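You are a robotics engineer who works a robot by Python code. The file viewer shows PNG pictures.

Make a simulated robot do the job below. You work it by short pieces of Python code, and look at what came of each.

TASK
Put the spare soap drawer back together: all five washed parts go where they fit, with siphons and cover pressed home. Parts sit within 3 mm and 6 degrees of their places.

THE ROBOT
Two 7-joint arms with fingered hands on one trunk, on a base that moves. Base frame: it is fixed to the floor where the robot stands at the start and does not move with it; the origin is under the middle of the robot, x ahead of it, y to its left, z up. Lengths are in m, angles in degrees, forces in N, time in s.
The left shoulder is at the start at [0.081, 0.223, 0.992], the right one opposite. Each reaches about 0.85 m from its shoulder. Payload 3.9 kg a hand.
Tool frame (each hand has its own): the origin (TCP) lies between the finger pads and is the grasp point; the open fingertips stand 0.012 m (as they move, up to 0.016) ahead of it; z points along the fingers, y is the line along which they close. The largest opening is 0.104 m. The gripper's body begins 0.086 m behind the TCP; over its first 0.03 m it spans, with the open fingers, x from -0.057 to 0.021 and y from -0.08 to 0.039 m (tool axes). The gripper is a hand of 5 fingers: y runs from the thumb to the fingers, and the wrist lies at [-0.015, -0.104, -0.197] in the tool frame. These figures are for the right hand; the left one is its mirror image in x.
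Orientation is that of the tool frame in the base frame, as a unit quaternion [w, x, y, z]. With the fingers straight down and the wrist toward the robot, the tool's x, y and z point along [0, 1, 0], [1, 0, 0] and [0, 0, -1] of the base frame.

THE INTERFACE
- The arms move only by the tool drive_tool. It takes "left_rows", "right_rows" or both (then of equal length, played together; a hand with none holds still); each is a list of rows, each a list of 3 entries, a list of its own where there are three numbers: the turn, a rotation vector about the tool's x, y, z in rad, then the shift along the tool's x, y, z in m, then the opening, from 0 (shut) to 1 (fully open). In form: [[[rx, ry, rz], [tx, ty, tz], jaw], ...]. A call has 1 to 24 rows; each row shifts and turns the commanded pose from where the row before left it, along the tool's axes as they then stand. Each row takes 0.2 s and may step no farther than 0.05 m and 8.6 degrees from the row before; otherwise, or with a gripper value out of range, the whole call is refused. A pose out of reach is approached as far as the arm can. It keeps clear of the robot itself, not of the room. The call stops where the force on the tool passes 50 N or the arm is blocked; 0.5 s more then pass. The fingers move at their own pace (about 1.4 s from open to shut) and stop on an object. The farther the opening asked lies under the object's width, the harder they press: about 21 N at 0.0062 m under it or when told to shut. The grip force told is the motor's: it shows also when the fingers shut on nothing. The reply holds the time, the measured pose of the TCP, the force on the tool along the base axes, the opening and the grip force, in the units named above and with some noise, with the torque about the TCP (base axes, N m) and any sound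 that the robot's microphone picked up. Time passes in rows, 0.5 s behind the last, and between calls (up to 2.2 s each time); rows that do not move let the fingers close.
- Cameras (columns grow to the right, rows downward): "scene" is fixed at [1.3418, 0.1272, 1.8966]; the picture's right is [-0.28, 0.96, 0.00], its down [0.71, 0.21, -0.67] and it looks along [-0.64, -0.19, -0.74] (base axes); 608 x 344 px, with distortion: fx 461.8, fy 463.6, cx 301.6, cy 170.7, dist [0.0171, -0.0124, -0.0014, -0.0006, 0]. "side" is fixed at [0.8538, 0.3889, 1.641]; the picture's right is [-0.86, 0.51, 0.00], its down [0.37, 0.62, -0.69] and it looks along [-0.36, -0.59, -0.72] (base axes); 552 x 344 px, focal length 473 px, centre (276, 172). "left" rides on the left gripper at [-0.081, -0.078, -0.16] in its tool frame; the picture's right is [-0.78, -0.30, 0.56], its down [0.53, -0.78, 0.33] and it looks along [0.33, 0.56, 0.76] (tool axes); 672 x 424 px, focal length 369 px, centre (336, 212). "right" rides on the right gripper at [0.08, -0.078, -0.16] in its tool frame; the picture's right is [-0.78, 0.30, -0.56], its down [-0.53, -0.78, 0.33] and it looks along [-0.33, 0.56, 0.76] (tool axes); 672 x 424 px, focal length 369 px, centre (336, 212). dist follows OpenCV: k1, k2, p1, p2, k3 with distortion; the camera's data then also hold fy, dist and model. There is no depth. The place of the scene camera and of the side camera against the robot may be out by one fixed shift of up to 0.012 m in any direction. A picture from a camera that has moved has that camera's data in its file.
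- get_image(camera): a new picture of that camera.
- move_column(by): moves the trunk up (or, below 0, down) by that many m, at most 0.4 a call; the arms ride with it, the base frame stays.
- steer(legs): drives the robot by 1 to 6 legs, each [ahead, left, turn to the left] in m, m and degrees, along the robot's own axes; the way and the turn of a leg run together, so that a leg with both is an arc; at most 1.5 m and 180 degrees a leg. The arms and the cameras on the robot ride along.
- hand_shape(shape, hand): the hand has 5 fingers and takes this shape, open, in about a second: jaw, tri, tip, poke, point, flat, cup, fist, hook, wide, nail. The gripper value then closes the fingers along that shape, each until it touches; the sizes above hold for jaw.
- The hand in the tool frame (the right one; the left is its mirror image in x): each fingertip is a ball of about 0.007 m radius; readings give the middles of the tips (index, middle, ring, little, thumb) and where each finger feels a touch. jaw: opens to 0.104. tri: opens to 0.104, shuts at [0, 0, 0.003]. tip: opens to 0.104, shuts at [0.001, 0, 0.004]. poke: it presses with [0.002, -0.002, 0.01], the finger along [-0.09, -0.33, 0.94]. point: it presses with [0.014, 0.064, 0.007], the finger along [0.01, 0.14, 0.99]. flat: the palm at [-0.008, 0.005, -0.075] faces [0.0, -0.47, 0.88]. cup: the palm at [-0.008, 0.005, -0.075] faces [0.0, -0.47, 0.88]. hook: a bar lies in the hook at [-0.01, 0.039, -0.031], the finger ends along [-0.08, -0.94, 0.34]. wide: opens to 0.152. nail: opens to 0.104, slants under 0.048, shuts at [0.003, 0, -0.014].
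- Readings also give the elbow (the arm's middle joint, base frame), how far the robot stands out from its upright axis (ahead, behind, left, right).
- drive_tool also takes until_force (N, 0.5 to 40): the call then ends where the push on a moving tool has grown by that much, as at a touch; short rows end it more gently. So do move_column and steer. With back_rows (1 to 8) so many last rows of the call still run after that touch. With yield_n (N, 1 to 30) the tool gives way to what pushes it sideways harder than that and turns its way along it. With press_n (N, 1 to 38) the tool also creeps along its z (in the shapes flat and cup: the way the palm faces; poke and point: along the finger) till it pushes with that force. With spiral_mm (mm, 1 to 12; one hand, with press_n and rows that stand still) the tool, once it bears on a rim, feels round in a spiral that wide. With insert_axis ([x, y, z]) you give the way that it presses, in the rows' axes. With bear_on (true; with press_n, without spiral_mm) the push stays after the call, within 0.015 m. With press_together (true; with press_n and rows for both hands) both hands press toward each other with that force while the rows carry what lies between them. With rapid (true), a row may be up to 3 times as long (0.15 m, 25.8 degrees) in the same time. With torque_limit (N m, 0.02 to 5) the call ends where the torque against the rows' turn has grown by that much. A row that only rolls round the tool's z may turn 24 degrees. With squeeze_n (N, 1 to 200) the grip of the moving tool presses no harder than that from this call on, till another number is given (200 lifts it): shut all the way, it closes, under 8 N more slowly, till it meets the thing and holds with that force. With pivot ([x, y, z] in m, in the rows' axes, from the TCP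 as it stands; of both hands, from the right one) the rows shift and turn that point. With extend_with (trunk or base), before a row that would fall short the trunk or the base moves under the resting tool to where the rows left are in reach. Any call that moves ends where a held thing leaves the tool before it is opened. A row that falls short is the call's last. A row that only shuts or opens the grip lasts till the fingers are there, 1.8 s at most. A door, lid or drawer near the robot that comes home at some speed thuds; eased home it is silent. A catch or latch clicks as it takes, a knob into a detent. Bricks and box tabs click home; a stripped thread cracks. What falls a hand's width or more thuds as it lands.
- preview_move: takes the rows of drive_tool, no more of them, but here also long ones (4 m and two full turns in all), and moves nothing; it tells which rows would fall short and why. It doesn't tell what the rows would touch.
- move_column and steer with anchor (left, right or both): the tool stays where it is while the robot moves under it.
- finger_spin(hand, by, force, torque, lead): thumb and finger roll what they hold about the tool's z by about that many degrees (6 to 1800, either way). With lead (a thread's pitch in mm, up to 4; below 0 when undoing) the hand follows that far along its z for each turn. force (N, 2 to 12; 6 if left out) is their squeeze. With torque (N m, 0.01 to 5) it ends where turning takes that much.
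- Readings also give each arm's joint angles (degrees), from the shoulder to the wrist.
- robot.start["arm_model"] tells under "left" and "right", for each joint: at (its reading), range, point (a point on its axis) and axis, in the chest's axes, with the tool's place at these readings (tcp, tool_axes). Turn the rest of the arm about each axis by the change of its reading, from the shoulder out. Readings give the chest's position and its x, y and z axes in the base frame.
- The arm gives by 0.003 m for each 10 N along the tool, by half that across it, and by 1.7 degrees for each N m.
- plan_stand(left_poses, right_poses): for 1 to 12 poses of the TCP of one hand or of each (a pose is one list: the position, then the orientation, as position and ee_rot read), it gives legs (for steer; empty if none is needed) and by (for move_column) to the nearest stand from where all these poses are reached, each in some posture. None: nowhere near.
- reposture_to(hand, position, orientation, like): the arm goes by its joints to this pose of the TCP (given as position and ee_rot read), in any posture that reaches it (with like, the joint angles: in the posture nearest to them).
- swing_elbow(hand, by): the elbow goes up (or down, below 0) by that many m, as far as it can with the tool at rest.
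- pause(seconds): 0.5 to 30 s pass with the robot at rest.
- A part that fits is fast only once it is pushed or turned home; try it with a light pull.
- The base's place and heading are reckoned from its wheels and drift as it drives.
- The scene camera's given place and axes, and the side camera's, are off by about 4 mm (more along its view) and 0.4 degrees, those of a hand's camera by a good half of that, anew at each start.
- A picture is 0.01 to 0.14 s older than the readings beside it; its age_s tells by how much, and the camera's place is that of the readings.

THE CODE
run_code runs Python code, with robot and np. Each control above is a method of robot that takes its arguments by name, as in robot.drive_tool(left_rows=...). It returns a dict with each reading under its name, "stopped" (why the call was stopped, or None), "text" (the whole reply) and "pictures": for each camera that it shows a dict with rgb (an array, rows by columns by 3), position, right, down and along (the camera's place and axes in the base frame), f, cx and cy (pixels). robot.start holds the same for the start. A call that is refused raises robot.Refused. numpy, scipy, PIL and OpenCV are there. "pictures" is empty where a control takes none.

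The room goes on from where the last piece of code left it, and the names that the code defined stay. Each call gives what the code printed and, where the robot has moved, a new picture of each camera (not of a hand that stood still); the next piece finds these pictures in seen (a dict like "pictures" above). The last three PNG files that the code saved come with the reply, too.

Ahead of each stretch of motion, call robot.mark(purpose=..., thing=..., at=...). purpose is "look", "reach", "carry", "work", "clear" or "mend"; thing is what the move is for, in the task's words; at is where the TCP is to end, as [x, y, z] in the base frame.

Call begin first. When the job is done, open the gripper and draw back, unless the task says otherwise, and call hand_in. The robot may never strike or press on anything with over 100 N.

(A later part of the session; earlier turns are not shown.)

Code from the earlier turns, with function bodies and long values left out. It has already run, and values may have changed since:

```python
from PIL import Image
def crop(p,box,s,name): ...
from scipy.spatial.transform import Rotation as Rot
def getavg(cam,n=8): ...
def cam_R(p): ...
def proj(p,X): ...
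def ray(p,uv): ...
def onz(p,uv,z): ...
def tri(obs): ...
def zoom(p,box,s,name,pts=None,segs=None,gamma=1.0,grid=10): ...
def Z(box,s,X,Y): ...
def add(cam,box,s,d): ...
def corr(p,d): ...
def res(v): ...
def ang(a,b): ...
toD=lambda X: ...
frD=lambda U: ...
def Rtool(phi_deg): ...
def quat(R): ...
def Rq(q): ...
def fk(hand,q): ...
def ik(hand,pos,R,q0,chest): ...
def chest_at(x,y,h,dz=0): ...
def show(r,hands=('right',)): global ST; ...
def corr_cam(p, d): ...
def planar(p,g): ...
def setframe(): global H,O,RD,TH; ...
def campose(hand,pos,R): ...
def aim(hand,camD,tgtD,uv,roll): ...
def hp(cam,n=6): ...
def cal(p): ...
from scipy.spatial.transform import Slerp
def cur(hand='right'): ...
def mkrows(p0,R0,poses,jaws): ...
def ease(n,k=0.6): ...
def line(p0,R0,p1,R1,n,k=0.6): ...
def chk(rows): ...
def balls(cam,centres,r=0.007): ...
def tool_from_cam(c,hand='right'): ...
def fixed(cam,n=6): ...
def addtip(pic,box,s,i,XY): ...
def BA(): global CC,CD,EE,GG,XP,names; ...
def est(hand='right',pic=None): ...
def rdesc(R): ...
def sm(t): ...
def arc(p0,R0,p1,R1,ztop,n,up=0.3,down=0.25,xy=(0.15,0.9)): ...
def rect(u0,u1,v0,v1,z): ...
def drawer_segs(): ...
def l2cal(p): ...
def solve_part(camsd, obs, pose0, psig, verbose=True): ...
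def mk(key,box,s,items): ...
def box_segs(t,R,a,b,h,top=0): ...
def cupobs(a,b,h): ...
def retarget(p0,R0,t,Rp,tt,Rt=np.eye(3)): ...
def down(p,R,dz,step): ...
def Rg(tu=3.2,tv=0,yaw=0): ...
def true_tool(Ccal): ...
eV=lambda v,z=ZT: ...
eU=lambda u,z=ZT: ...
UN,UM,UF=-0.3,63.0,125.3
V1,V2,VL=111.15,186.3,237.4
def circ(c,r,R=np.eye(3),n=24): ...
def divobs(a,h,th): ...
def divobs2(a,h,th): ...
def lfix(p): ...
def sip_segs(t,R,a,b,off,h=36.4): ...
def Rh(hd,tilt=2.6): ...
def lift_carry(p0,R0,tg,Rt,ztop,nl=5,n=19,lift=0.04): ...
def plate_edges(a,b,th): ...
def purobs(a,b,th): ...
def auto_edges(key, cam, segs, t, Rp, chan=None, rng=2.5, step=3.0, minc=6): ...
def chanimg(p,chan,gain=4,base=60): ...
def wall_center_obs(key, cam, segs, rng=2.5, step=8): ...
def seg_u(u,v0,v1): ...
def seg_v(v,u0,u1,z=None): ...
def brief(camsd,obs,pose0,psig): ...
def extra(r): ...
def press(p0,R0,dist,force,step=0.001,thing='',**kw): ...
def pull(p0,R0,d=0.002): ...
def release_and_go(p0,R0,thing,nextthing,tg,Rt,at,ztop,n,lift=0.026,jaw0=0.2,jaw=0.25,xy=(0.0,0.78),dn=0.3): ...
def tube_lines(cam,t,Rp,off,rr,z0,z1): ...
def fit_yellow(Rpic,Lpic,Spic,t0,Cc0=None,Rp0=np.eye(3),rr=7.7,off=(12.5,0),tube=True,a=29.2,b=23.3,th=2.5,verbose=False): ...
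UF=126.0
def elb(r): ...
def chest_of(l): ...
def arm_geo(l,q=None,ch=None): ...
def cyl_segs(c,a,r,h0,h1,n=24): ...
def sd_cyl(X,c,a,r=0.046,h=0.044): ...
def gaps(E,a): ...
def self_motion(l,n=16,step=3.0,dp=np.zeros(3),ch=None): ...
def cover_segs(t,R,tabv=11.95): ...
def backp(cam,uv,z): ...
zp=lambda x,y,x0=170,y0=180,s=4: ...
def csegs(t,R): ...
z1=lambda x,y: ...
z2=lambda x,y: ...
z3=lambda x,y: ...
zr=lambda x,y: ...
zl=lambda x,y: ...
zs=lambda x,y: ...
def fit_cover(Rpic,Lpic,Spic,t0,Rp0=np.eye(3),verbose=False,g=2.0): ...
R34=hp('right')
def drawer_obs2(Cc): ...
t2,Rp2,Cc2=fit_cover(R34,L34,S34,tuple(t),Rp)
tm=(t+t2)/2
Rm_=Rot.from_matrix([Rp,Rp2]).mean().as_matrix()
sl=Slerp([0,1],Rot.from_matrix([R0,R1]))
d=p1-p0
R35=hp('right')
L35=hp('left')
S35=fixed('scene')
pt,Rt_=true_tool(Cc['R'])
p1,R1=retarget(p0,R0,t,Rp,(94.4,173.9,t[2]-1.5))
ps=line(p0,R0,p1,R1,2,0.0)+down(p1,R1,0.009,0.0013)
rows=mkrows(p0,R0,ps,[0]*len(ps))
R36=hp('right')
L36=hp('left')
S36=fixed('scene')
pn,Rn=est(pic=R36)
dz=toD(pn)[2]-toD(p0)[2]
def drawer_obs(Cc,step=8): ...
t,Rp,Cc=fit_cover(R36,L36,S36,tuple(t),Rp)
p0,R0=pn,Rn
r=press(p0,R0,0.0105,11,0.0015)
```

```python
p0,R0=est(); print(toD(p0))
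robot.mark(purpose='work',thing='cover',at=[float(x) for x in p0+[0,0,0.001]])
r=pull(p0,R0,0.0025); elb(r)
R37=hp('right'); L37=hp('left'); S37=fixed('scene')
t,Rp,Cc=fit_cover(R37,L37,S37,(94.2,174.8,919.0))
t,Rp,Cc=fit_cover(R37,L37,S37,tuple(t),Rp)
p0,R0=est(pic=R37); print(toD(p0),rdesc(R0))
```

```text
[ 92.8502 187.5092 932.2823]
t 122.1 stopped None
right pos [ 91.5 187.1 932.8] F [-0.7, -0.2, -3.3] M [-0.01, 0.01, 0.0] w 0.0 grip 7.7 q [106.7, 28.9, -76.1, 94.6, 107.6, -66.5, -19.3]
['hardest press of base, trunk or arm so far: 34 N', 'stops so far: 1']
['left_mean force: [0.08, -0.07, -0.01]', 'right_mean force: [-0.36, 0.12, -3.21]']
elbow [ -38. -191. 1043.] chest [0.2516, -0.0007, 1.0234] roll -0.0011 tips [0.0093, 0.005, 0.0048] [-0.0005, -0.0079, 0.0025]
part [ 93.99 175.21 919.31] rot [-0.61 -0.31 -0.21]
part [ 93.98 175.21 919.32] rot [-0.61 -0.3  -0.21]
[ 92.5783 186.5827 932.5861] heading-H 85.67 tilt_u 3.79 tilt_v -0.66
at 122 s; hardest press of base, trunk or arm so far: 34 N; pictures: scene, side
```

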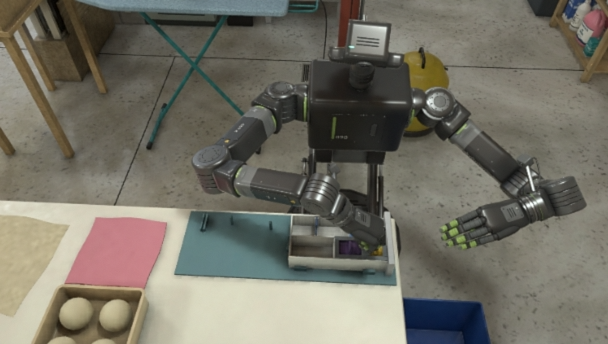

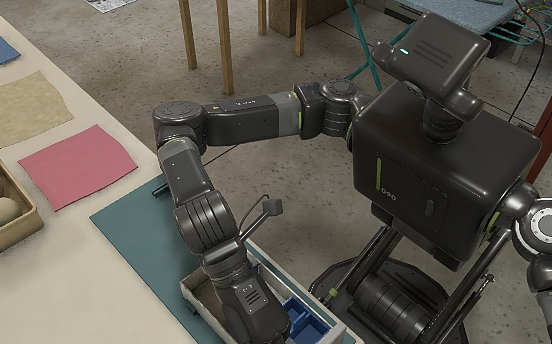

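```python
up=line(p0,R0,p0+np.array([0,0,0.028]),R0,2,0.0)
tg=frD((55,30,1050)); Rt=Rg(3,0,-4)
q0=up[-1][0]; n=8; sl=Slerp([0,1],Rot.from_matrix([R0,Rt])); ps=[]
for k in np.arange(1,n+1)/n:
    s=sm(k); p=q0+(tg-q0)*s; p[2]=q0[2]+(tg[2]-q0[2])*(1-(1-k)**2); ps.append((p,sl(min(s,1)).as_matrix()))
rows=[[[0,0,0],[0,0,0],0.09]]+mkrows(p0,R0,up+ps,[0.09,0.09]+list(np.linspace(0.15,1,n)))
print(chk(rows)); pv=robot.preview_move(right_rows=rows)['text']; print(pv[:60])
if pv.startswith('every row'):
    robot.mark(purpose='clear',thing='cover',at=[float(x) for x in tg])
    r=robot.drive_tool(right_rows=rows); show(r); extra(r); elb(r)
R38=hp('right'); L38=hp('left'); S38=fixed('scene'); D38=fixed('side')
zoom(S38,(275,200,410,285),8,'a.png',gamma=0.8)
zoom(lfix(L38),(385,110,610,320),5,'b.png',gamma=0.9)
zoom(R38,(100,100,400,400),3,'c.png',gamma=0.8)
```

```text
(np.float64(0.0321), np.float64(0.2))
every row is in reach
right fingertips at the last pose, as 
t 126.1 stopped None
right pos [  54.2   31.3 1051.9] F [-0.8, 0.6, 0.2] M [-0.01, 0.0, -0.02] w 0.0975 grip 0.1 q [116.0, 46.7, -65.4, 94.5, 123.8, -87.7, -26.0]
['hardest press of base, trunk or arm so far: 34 N', 'stops so far: 1']
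elbow [-100. -277. 1075.] chest [0.2524, -0.0023, 1.0212] roll -0.0004 tips [0.0079, 0.0544, 0.0039] [0.0002, -0.06, 0.0021]
at 130 s; hardest press of base, trunk or arm so far: 34 N; pictures: scene, right, side, a.png, b.png, c.png
```

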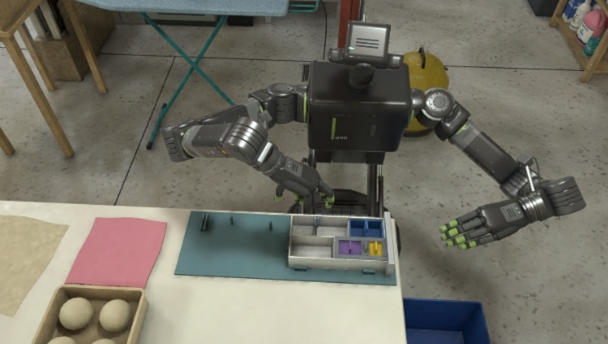

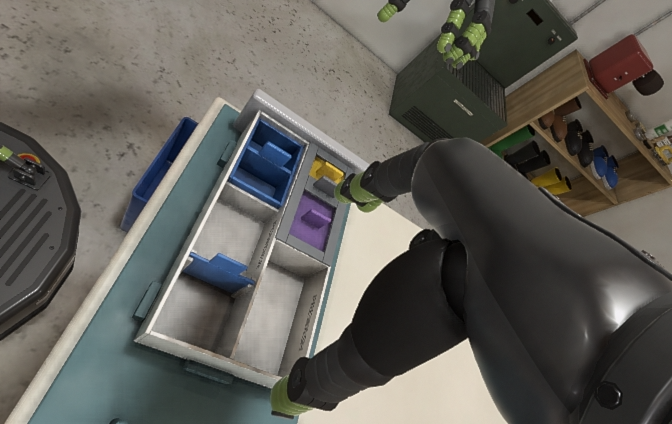

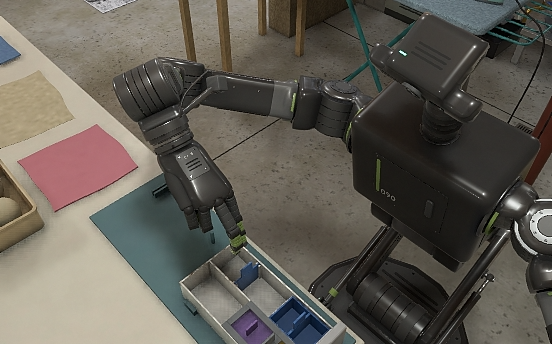

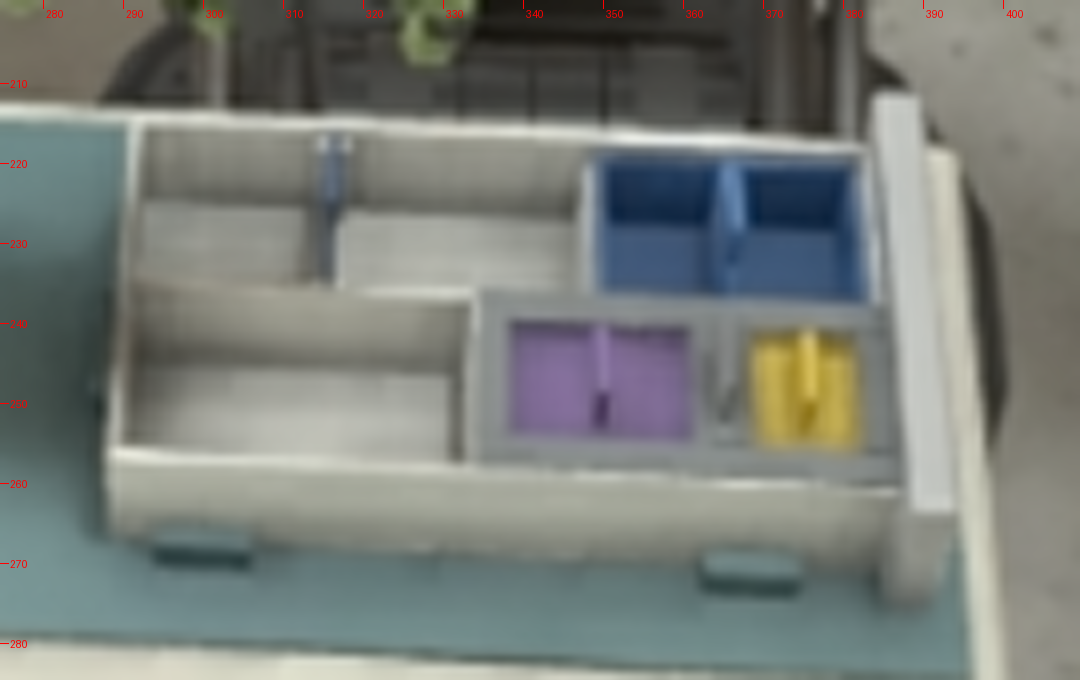

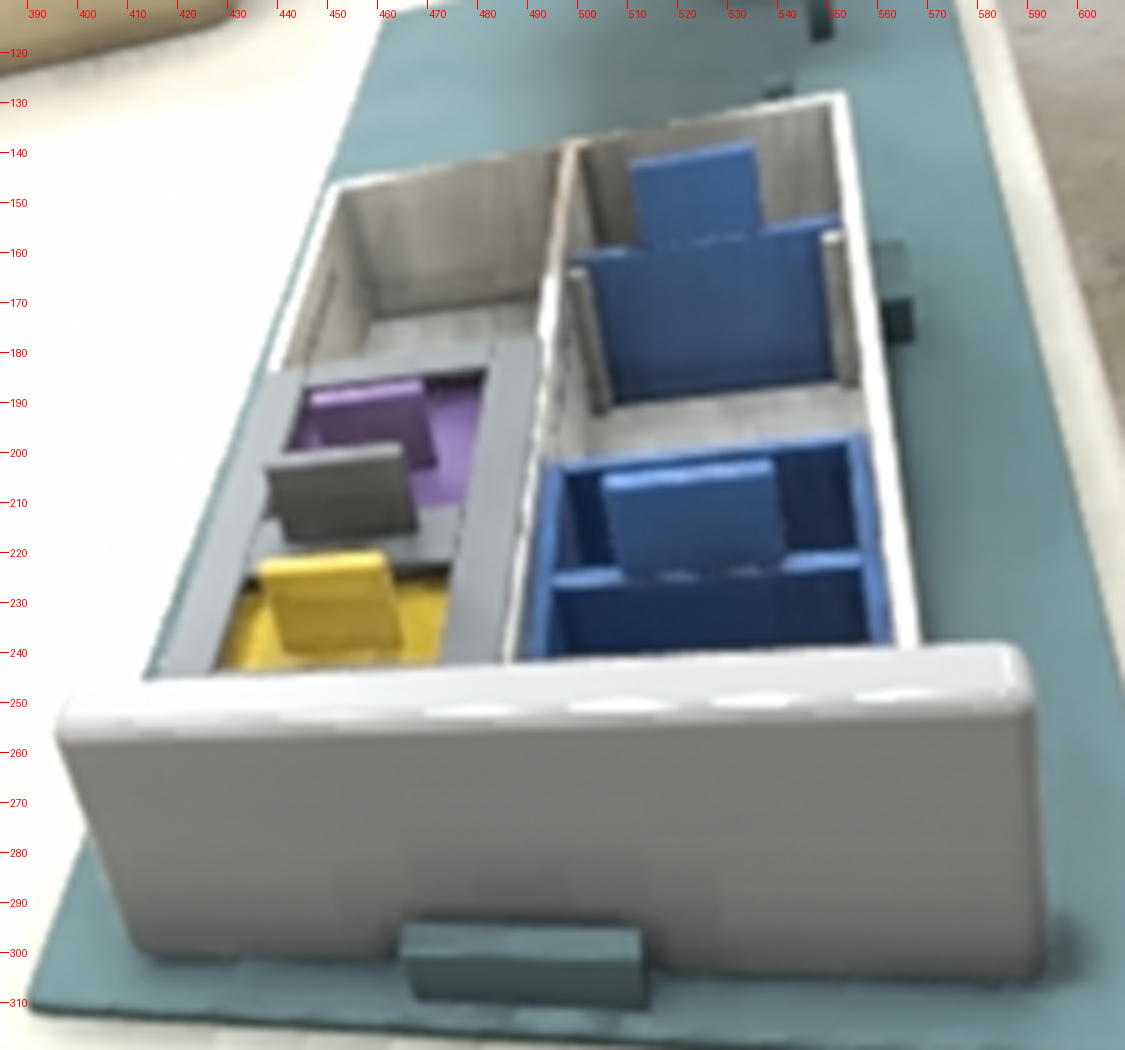

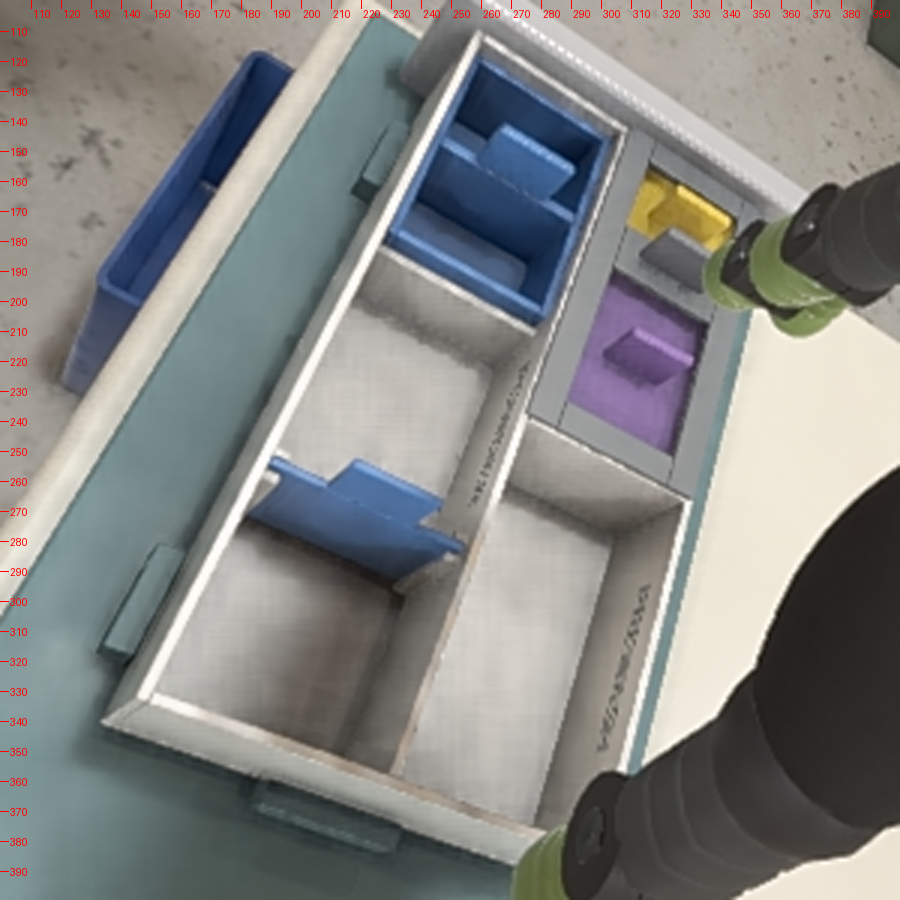

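```python
cs={'R':(cal(R38),(0.0015,0.002)),'L':(lfix(L38),(0.0008,0.0015)),'S':(S38,(0.001,0.0003))}; Cc={k:v[0] for k,v in cs.items()}
for it in range(2):
    ob=wall_center_obs('R',Cc['R'],[seg_u(UN,10,232),seg_v(VL,5,55),seg_u(UF,20,100),seg_u(UM,70,105)],rng=3.5)
    ob+=wall_center_obs('L',Cc['L'],[seg_u(UN,10,200),seg_u(UM,20,100),seg_v(0,5,120)])
    ob+=wall_center_obs('S',Cc['S'],[seg_u(UM,10,100),seg_v(0,5,120),seg_u(UN,10,225)],rng=1,step=4)
    _,_,Cc=solve_part(cs,ob,(0,0,0,0,0,0),(1,1,1,1,1,1),verbose=False)
I3=np.eye(3)
segs=csegs(np.array([94.45,174.3,918.9]),I3)+box_segs(np.array([94.45,186.3,918.9]),I3,13.2,2,20.6,top=20.6)
for v in (148.7,211.85): segs+=box_segs(np.array([94.5,v,909.5]),I3,12.7,2,21,top=21)
zoom(Cc['L'],(405,165,505,255),10,'a.png',gamma=0.9,segs=segs)
zoom(Cc['R'],(260,130,360,275),7,'b.png',gamma=0.8,segs=segs)
a=np.asarray(robot.start['pictures']['scene']['rgb']); b=np.clip(S38['rgb'],0,255).astype(np.uint8)
Image.fromarray(np.vstack([a,b])).resize((1216,1376),Image.BICUBIC).save('c.png')
```

```text
at 130 s; hardest press of base, trunk or arm so far: 34 N; pictures: a.png, b.png, c.png
```

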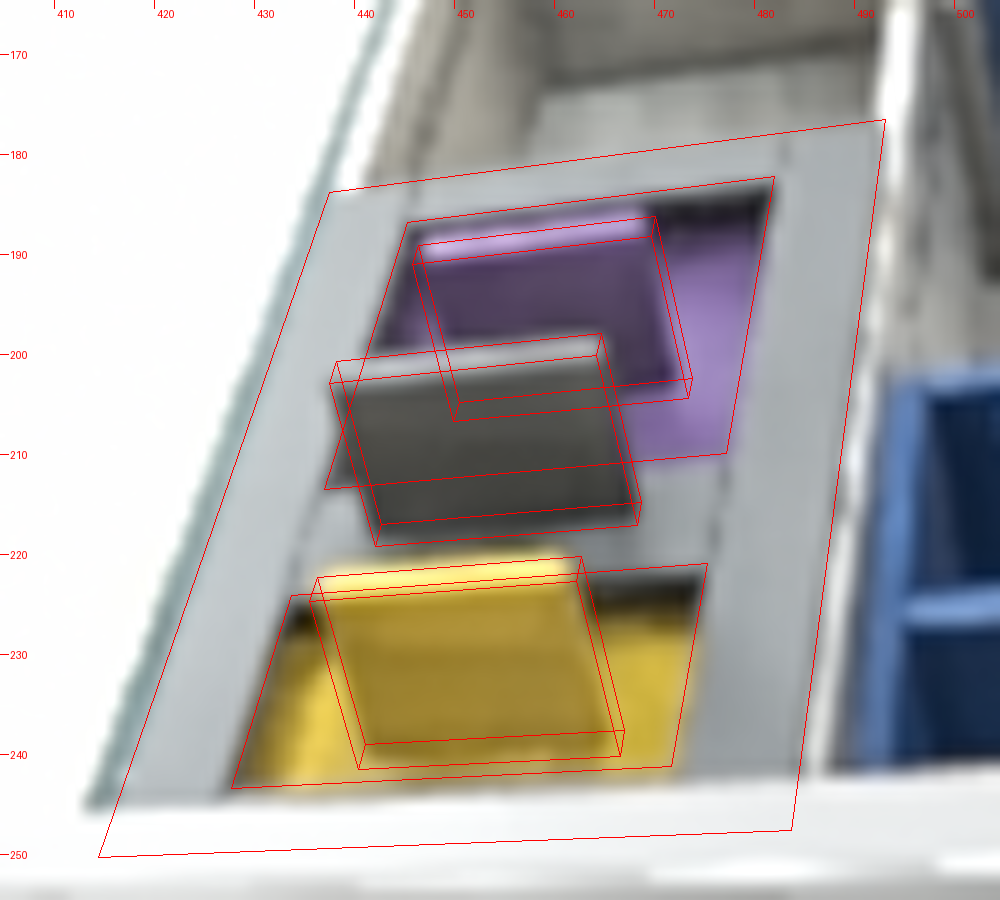

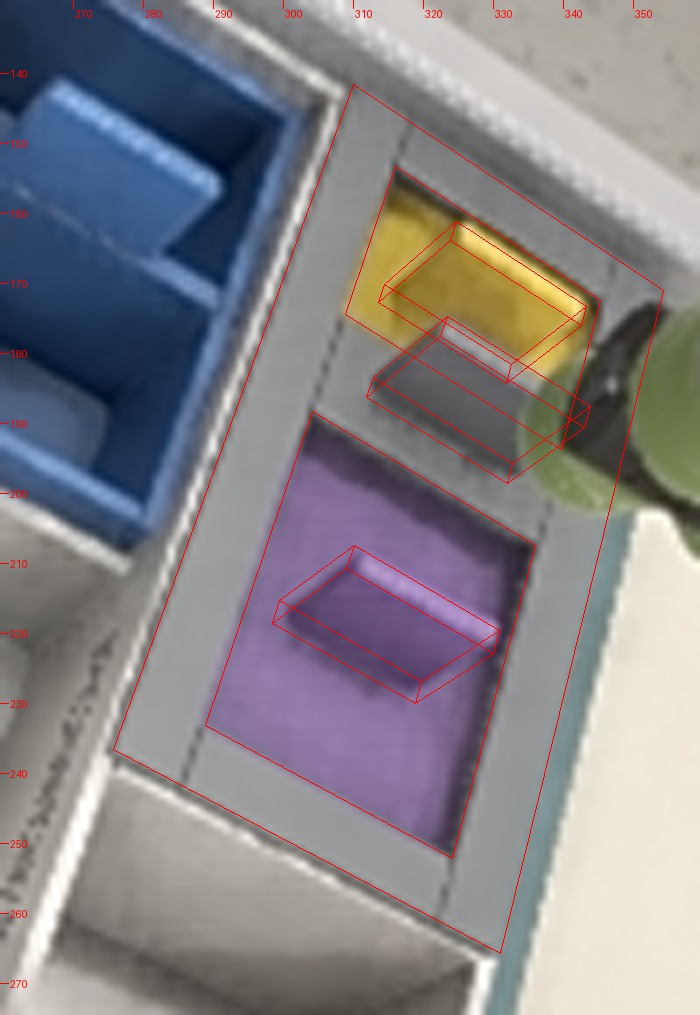

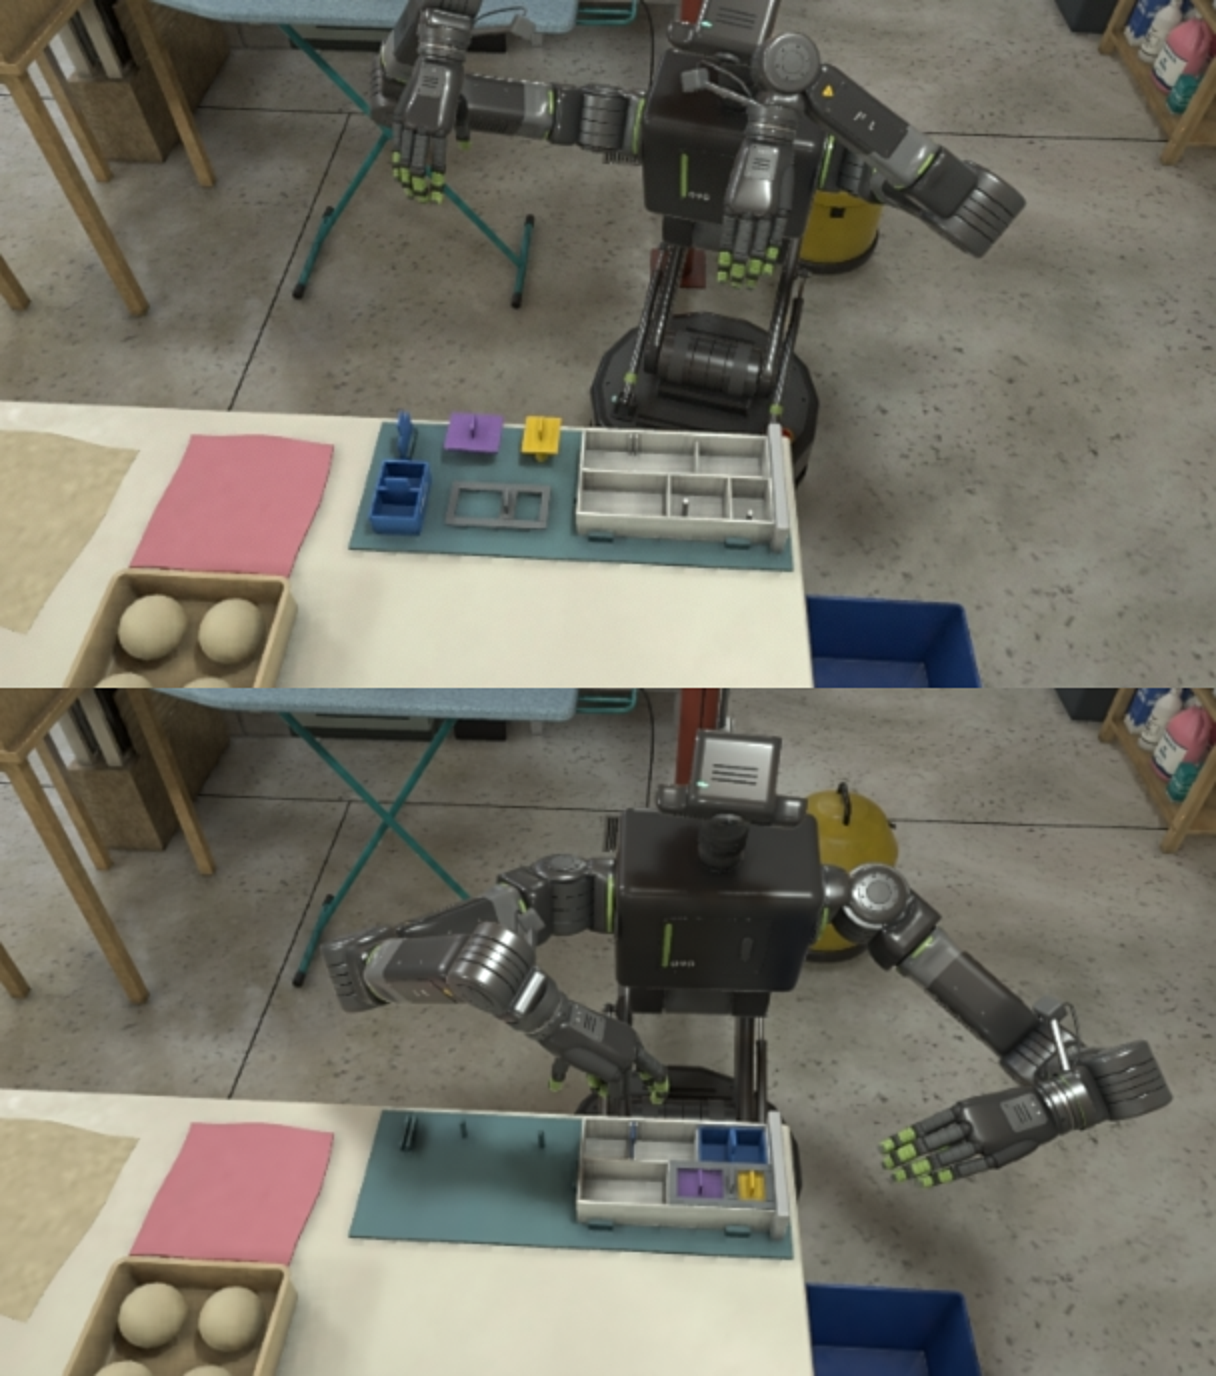

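Request:
hand_in()

```text
Handed in.
```

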